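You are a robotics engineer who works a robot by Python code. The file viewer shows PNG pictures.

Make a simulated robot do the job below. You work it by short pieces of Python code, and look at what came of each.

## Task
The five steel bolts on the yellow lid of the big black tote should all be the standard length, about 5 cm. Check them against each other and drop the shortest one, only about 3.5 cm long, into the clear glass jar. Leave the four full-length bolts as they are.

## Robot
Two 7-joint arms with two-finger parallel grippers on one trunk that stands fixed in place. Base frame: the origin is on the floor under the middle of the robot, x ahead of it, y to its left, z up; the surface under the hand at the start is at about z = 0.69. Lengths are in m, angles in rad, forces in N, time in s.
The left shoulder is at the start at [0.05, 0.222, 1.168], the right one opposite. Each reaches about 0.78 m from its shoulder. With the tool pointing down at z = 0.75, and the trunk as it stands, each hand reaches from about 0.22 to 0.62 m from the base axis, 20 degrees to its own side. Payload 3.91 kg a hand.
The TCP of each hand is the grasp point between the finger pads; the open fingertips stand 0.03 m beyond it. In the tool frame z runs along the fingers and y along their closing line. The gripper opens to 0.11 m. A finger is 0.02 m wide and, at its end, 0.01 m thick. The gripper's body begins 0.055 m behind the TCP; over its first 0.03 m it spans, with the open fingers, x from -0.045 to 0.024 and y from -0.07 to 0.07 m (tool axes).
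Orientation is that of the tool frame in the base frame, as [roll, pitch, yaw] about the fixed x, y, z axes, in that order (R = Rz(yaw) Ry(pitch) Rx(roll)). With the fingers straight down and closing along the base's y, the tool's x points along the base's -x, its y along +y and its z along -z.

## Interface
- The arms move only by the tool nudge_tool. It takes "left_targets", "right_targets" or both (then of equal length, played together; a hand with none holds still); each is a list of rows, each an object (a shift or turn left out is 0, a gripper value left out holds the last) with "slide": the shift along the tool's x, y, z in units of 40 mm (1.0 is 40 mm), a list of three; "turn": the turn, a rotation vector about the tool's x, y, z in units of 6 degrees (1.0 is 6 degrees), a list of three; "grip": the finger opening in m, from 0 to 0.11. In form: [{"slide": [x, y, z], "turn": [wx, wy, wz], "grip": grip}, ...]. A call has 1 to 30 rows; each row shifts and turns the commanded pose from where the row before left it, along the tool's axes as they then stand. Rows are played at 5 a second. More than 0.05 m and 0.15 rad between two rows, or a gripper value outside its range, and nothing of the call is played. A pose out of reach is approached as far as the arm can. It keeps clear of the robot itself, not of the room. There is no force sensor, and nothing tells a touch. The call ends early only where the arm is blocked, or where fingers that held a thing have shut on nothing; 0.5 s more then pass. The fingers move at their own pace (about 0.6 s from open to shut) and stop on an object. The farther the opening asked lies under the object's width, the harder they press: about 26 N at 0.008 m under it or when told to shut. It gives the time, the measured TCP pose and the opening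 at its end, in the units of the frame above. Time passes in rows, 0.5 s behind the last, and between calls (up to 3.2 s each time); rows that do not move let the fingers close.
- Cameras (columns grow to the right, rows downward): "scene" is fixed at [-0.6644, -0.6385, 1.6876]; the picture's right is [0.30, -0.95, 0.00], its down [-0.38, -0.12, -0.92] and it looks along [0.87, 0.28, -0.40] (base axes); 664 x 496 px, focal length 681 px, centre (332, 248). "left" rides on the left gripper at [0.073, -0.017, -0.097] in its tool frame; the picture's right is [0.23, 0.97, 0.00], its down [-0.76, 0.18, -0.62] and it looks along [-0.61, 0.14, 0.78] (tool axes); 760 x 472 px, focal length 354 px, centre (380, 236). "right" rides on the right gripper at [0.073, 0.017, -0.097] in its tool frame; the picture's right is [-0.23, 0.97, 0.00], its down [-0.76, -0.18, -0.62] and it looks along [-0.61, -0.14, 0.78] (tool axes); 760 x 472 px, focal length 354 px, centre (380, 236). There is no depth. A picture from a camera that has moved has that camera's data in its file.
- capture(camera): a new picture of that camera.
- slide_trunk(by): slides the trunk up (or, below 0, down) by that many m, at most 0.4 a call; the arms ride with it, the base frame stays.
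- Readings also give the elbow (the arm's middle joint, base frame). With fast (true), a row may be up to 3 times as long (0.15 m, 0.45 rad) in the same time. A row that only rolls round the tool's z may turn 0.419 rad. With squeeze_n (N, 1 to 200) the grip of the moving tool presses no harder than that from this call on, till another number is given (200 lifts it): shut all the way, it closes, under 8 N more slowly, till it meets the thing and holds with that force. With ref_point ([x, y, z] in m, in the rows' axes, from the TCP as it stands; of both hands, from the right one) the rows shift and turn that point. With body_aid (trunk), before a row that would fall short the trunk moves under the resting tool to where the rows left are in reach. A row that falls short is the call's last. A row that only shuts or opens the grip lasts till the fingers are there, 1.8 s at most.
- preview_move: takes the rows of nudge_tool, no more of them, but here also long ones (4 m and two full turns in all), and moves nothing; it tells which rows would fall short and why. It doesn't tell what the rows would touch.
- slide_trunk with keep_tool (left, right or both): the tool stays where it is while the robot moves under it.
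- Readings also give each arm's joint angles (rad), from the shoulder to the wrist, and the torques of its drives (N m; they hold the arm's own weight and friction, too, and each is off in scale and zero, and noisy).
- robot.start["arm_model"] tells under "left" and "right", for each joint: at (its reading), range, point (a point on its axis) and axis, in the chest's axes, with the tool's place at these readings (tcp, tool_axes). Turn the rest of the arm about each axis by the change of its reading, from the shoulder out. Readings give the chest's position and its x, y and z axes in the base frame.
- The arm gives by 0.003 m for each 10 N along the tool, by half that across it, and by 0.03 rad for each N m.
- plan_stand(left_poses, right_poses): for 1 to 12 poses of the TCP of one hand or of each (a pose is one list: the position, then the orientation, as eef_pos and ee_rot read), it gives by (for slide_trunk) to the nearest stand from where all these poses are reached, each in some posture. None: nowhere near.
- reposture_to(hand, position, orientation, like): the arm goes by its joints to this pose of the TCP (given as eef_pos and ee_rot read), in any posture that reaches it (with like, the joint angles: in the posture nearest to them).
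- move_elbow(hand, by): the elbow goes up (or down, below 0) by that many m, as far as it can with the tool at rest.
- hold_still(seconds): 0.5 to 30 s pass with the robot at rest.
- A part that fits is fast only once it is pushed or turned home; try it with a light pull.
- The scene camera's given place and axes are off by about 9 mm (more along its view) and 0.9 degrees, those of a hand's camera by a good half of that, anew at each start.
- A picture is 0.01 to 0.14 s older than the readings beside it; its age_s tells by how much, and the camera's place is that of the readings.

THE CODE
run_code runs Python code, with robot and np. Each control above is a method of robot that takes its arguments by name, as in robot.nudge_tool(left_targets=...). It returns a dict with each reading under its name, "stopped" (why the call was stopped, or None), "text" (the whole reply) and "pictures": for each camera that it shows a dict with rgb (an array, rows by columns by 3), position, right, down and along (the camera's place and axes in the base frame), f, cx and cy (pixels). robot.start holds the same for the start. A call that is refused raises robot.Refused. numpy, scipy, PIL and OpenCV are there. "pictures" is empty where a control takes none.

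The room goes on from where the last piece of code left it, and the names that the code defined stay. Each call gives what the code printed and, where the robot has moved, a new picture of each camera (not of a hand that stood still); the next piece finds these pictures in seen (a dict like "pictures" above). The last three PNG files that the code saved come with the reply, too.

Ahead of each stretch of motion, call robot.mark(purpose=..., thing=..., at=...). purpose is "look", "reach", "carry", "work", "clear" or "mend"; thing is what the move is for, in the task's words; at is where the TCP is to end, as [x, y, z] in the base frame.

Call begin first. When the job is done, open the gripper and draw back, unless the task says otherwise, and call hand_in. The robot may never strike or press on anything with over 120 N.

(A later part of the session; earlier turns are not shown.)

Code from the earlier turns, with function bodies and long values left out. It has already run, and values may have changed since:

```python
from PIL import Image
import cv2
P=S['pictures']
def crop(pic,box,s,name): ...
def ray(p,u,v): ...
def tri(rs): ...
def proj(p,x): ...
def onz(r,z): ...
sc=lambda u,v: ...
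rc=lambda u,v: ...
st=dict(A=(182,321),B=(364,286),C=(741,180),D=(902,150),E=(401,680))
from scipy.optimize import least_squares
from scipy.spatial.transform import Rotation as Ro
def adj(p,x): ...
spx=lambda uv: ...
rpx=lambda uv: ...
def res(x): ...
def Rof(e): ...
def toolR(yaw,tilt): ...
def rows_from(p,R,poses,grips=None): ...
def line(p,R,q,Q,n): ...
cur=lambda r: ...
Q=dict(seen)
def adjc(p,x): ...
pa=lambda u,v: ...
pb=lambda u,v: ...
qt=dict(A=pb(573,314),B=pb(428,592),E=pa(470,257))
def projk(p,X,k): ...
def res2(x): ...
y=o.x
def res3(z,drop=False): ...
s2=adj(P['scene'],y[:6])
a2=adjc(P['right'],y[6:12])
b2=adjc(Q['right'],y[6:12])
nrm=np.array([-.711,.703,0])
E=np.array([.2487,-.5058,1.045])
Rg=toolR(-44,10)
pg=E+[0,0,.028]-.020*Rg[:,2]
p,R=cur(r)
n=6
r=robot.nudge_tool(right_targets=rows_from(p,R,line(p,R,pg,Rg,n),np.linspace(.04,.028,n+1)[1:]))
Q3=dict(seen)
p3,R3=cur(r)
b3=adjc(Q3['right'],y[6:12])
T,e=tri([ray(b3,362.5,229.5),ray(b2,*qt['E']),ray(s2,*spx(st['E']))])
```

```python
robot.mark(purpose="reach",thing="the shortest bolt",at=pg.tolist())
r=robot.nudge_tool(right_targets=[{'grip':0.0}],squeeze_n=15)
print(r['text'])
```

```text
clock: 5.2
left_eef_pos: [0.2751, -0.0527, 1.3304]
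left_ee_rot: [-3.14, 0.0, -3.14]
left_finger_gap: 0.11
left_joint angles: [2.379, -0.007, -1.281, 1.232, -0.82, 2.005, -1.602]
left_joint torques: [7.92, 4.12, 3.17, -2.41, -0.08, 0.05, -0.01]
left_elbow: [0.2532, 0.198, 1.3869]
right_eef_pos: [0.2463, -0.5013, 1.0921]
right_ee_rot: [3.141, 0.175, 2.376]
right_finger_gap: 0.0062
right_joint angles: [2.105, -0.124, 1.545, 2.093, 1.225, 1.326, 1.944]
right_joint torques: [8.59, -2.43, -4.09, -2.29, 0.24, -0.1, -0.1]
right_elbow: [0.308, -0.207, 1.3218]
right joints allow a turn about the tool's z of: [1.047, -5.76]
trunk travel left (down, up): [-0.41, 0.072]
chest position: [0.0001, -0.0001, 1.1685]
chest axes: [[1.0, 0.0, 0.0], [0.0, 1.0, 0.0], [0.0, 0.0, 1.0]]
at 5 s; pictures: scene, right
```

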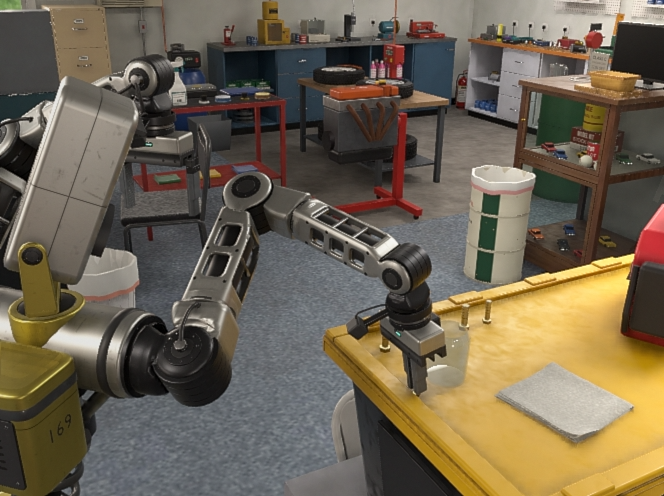

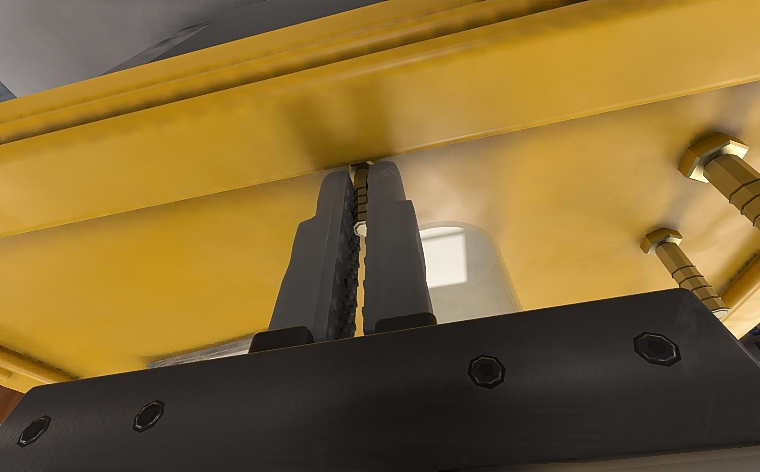

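```python
J=np.array([.3184,-.5408,1.138])
Rj=toolR(-44,2)
p,R=cur(r)
over=J+[0,0,.035]-.03*Rj[:,2]
c1=p+[0.002,-.002,.12];c2=np.array([p[0]+.012,p[1]-.006,over[2]+.025])
n=11
ts=np.linspace(0,1,n+1)[1:];ts=.3*ts+.7*(3*ts**2-2*ts**3)
w=Ro.from_matrix(R.T@Rj).as_rotvec()
poses=[((1-t)**3*p+3*(1-t)**2*t*c1+3*(1-t)*t*t*c2+t**3*over,R@Ro.from_rotvec(w*t*t).as_matrix()) for t in ts]
bb=R.T@(E-p)
ok=True
for q,Qm in poses:
    b=q+Qm@bb;d=np.linalg.norm((b-J)[:2]);print(q,round(d,3),round(b[2]-J[2],3))
    if d<.052 and b[2]-J[2]<.012: ok=False
rows=rows_from(p,R,poses)
pv=robot.preview_move(right_targets=rows)['text'];print(pv,ok)
if ok and 'every row' in pv:
    robot.mark(purpose="carry",thing="the shortest bolt, to the clear glass jar",at=[.318,-.540,1.148])
    r=robot.nudge_tool(right_targets=rows)
    print(r['text'],over)
    crop(robot.capture(camera='scene')['pictures']['scene'],(380,270,510,410),7,'a.png')
```

```text
[ 0.2466 -0.5016  1.1072] 0.078 -0.078
[ 0.2474 -0.5021  1.1296] 0.077 -0.055
[ 0.249  -0.5031  1.1544] 0.075 -0.031
[ 0.252  -0.5047  1.1773] 0.072 -0.008
[ 0.257  -0.5073  1.1953] 0.067 0.01
[ 0.2645 -0.5113  1.2069] 0.059 0.022
[ 0.2745 -0.5166  1.2124] 0.049 0.027
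[ 0.2865 -0.523   1.2127] 0.036 0.027
[ 0.299  -0.5298  1.2099] 0.023 0.025
[ 0.3102 -0.536   1.206 ] 0.011 0.021
[ 0.3176 -0.5401  1.203 ] 0.003 0.018
every row is in reach True
clock: 7.9
left_eef_pos: [0.2752, -0.0527, 1.3304]
left_ee_rot: [-3.14, 0.0, -3.14]
left_finger_gap: 0.11
left_joint angles: [2.381, -0.007, -1.279, 1.23, -0.82, 2.007, -1.604]
left_joint torques: [7.82, 3.71, 3.03, -2.38, -0.06, 0.07, -0.02]
left_elbow: [0.2532, 0.198, 1.3869]
right_eef_pos: [0.3188, -0.5399, 1.2014]
right_ee_rot: [-3.141, 0.028, 2.373]
right_finger_gap: 0.0062
right_joint angles: [2.162, 0.038, 1.442, 1.431, 1.012, 1.712, 2.354]
right_joint torques: [9.84, -3.67, -4.04, -2.4, 0.05, -0.04, -0.11]
right_elbow: [0.2954, -0.2548, 1.336]
right joints allow a turn about the tool's z of: [0.698, -6.109]
trunk travel left (down, up): [-0.41, 0.072]
chest position: [0.0009, -0.0006, 1.1675]
chest axes: [[1.0, 0.0, 0.0], [0.0, 1.0, 0.0001], [0.0, -0.0001, 1.0]] [ 0.3176 -0.5401  1.203 ]
at 8 s; pictures: scene, right, a.png
```

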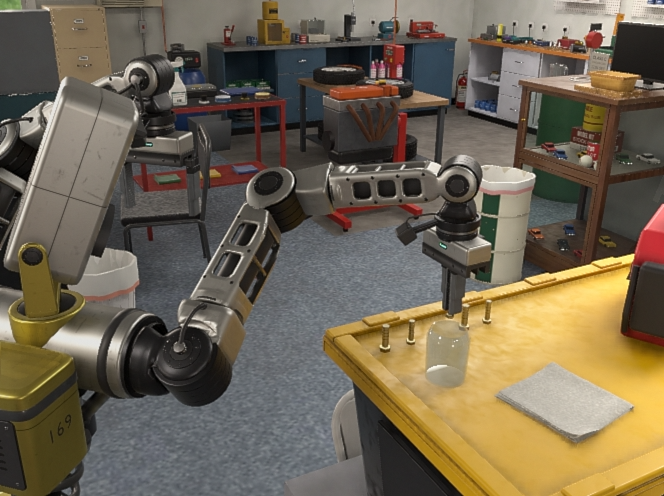

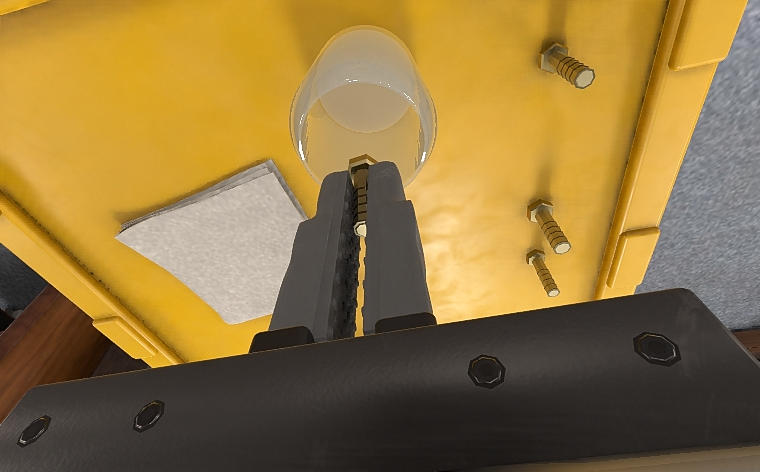

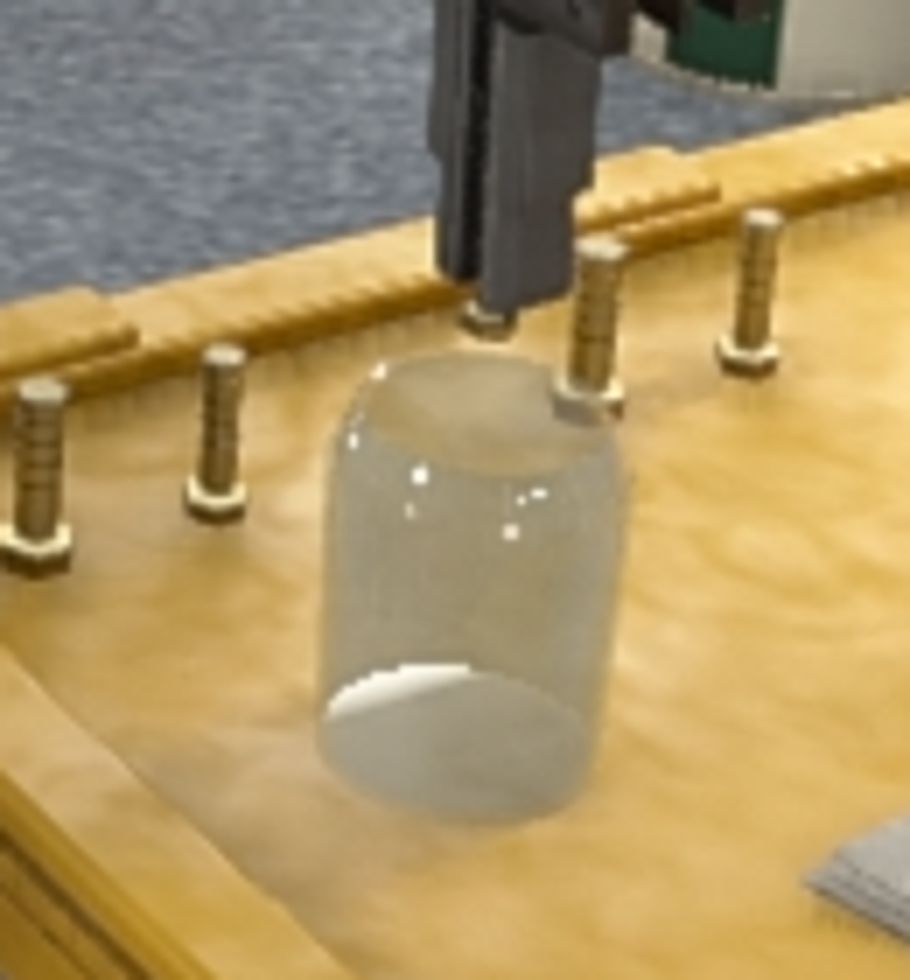

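```python
Q4=dict(seen);p4,R4=cur(r);b4=adjc(Q4['right'],y[6:12])
def circ(pts):
    pts=np.array(pts)[:,:2];o=least_squares(lambda c:np.linalg.norm(pts-c[:2],axis=1)-c[2],np.r_[pts.mean(0),.028]);return o.x,np.abs(o.fun).max().round(4)
for zz in (1.132,1.138,1.144):
    print(zz,circ([onz(ray(b4,u,v),zz) for u,v in [(305,135),(320,98),(362,81),(405,97),(421,133),(412,167),(316,172)]]),circ([onz(ray(a2,*rpx(uv)),zz) for uv in [(90,320),(387,370),(215,203),(265,490)]]))
im=cv2.resize(np.asarray(Q4['right']['rgb'])[10:260,260:470].astype(np.uint8),None,fx=4,fy=4,interpolation=cv2.INTER_CUBIC)
for a in np.linspace(0,6.28,24):
    u=(proj(b4,J+.028*np.array([np.cos(a),np.sin(a),0]))-[260,10])*4
    cv2.circle(im,tuple(int(v) for v in u),2,(255,0,0),-1)
Image.fromarray(im).save('a.png')
# finger outline in tool frame (face x=+0.01)
for uv in [(395,163),(406,200),(412,201),(421,238),(432,313)]:
    o_,d_=ray(b4,*uv);o_=R4.T@(o_-p4);d_=R4.T@d_;print(o_+d_*(.01-o_[0])/d_[0])
```

```text
1.132 (array([ 0.3178, -0.5418,  0.0276]), np.float64(0.0008)) (array([ 0.3219, -0.5422,  0.029 ]), np.float64(0.0004))
1.138 (array([ 0.3165, -0.5393,  0.0265]), np.float64(0.0008)) (array([ 0.3203, -0.5401,  0.0284]), np.float64(0.0004))
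1.144 (array([ 0.3152, -0.5369,  0.0255]), np.float64(0.0007)) (array([ 0.3187, -0.5381,  0.0277]), np.float64(0.0004))
[0.01   0.0134 0.0244]
[ 0.01    0.0156 -0.0005]
[ 0.01    0.0173 -0.0016]
[ 0.01    0.0182 -0.0191]
[ 0.01    0.0181 -0.043 ]
at 8 s; pictures: a.png
```

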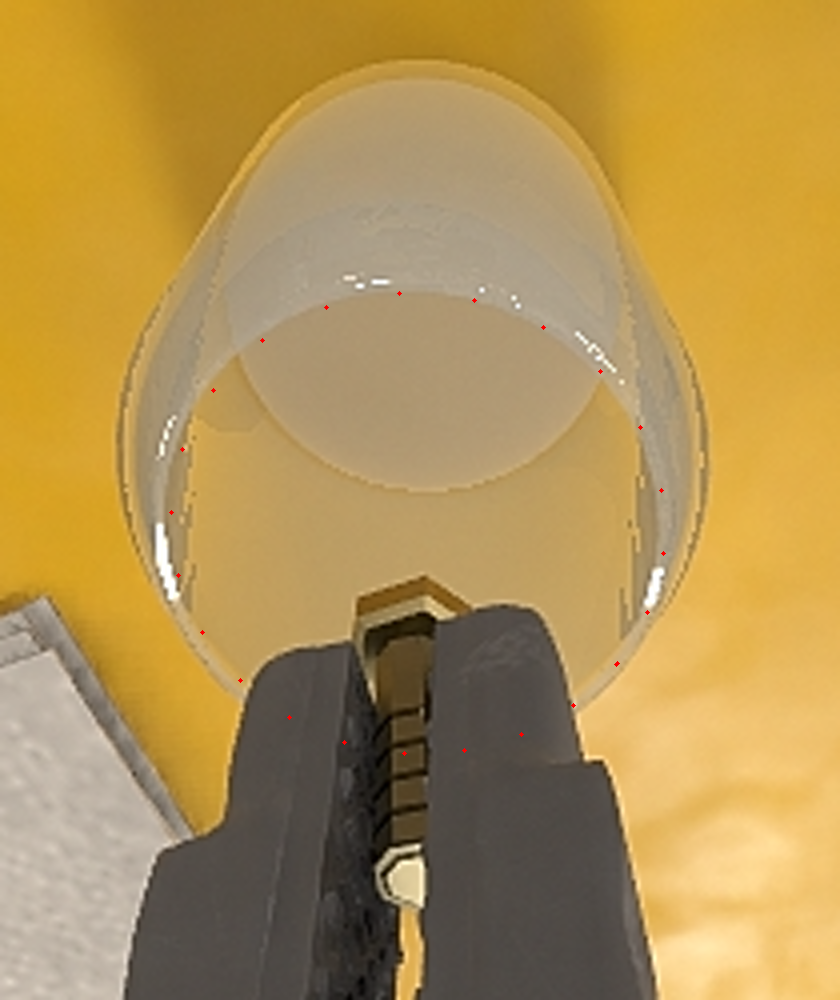

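```python
p,R=cur(r)
low=np.array([.3176,-.5403,1.145])
robot.mark(purpose="carry",thing="the shortest bolt, into the clear glass jar",at=low.tolist())
r=robot.nudge_tool(right_targets=rows_from(p,R,line(p,R,low,Rj,5)))
print(r['right_eef_pos'],r['right_ee_rot'],r['right_finger_gap'],r['stopped'])
```

```text
[0.3176, -0.5424, 1.147] [-3.14, 0.04, 2.371] 0.0062 None
at 9 s; pictures: scene, right
```

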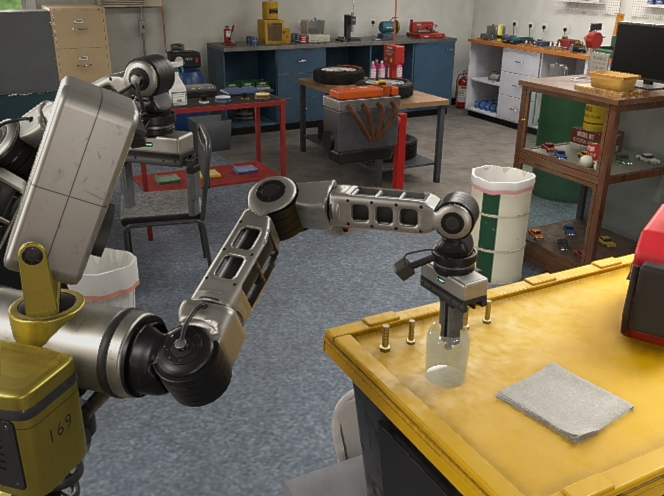

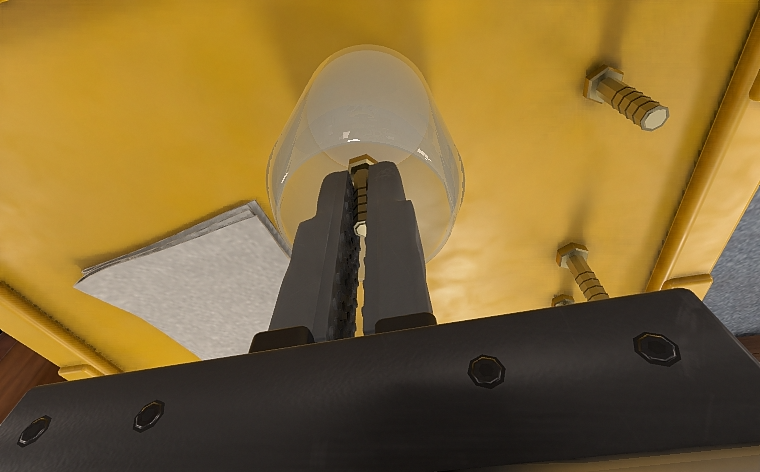

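```python
robot.mark(purpose="clear",thing="the shortest bolt",at=low.tolist())
r=robot.nudge_tool(right_targets=[{'grip':0.017}])
print(r['right_eef_pos'],r['right_finger_gap'],r['stopped'])
```

```text
[0.3175, -0.542, 1.1469] 0.0173 None
at 10 s; pictures: scene, right
```

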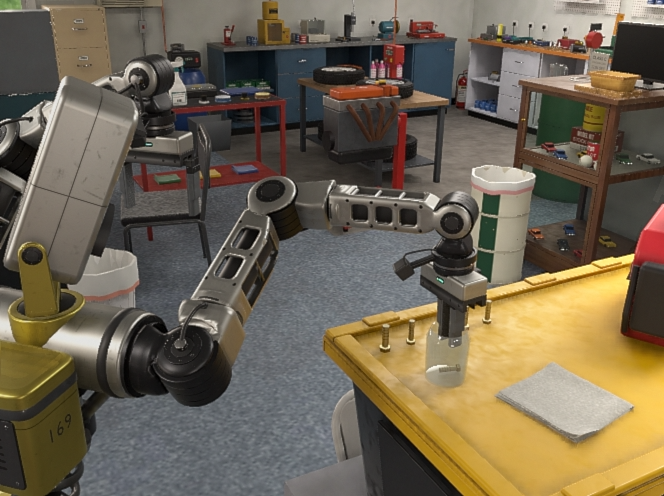

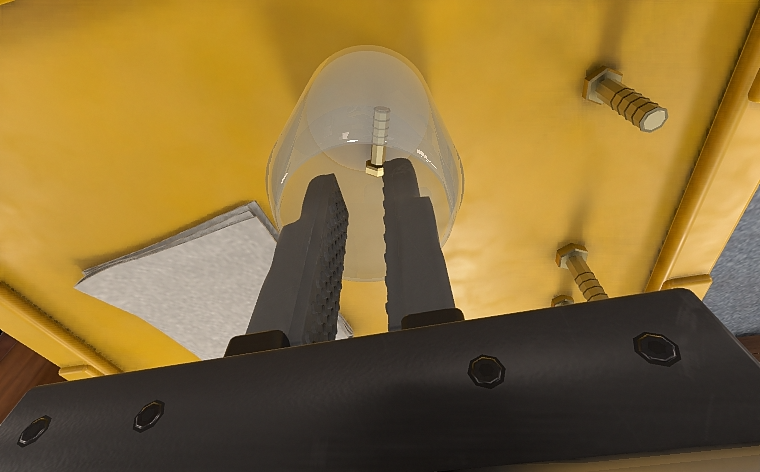

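```python
p,R=cur(r)
dz=[.01,.028,.05,.074,.098,.118,.132,.14]
poses=[(p+[0,0,d],R) for d in dz]
rows=rows_from(p,R,poses)
for i,g in zip(range(4,8),[.04,.065,.09,.11]):rows[i]['grip']=g
pv=robot.preview_move(right_targets=rows)['text'];print(pv)
if 'every row' in pv:
    robot.mark(purpose="clear",thing="the clear glass jar",at=poses[-1][0].tolist())
    r=robot.nudge_tool(right_targets=rows)
    print(r['right_eef_pos'],r['right_finger_gap'],r['stopped'])
    crop(robot.capture(camera='scene')['pictures']['scene'],(360,280,520,410),7,'a.png')
```

```text
every row is in reach
[0.3183, -0.5407, 1.2863] 0.1104 None
at 12 s; pictures: scene, right, a.png
```

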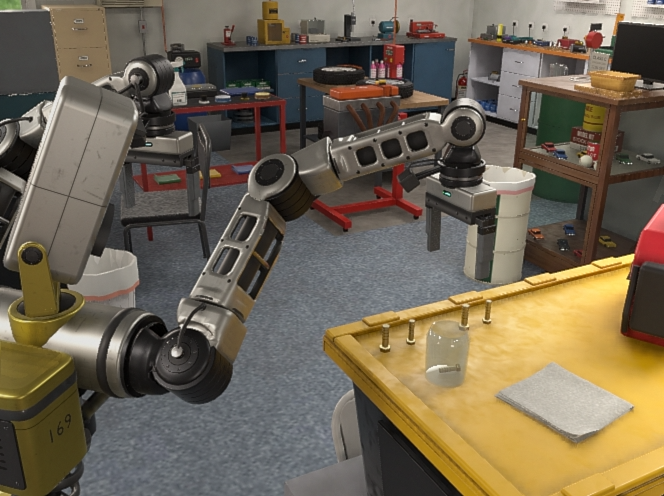

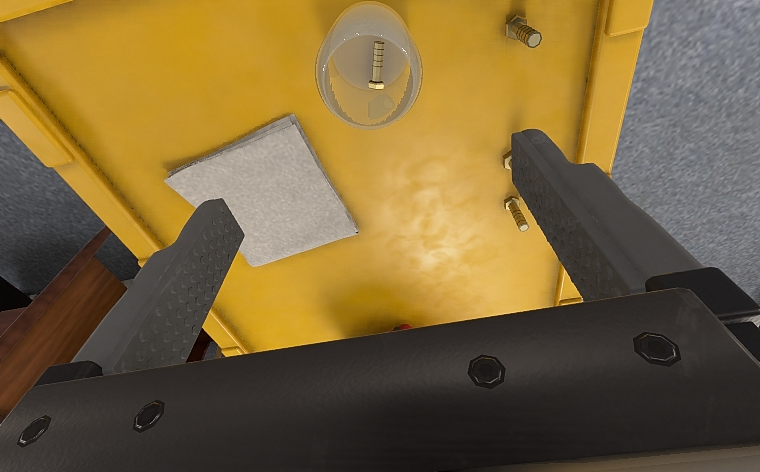

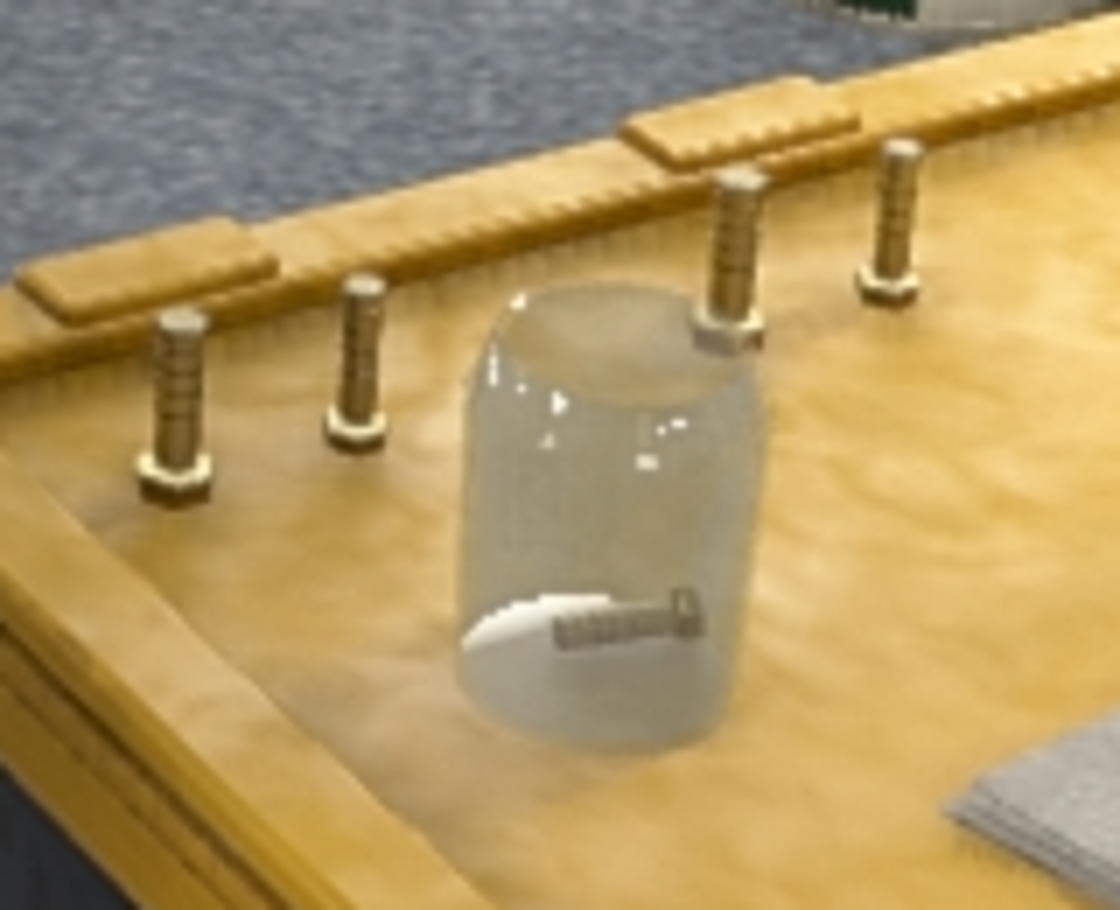

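Request:
hand_in()

```text
Handed in.
```

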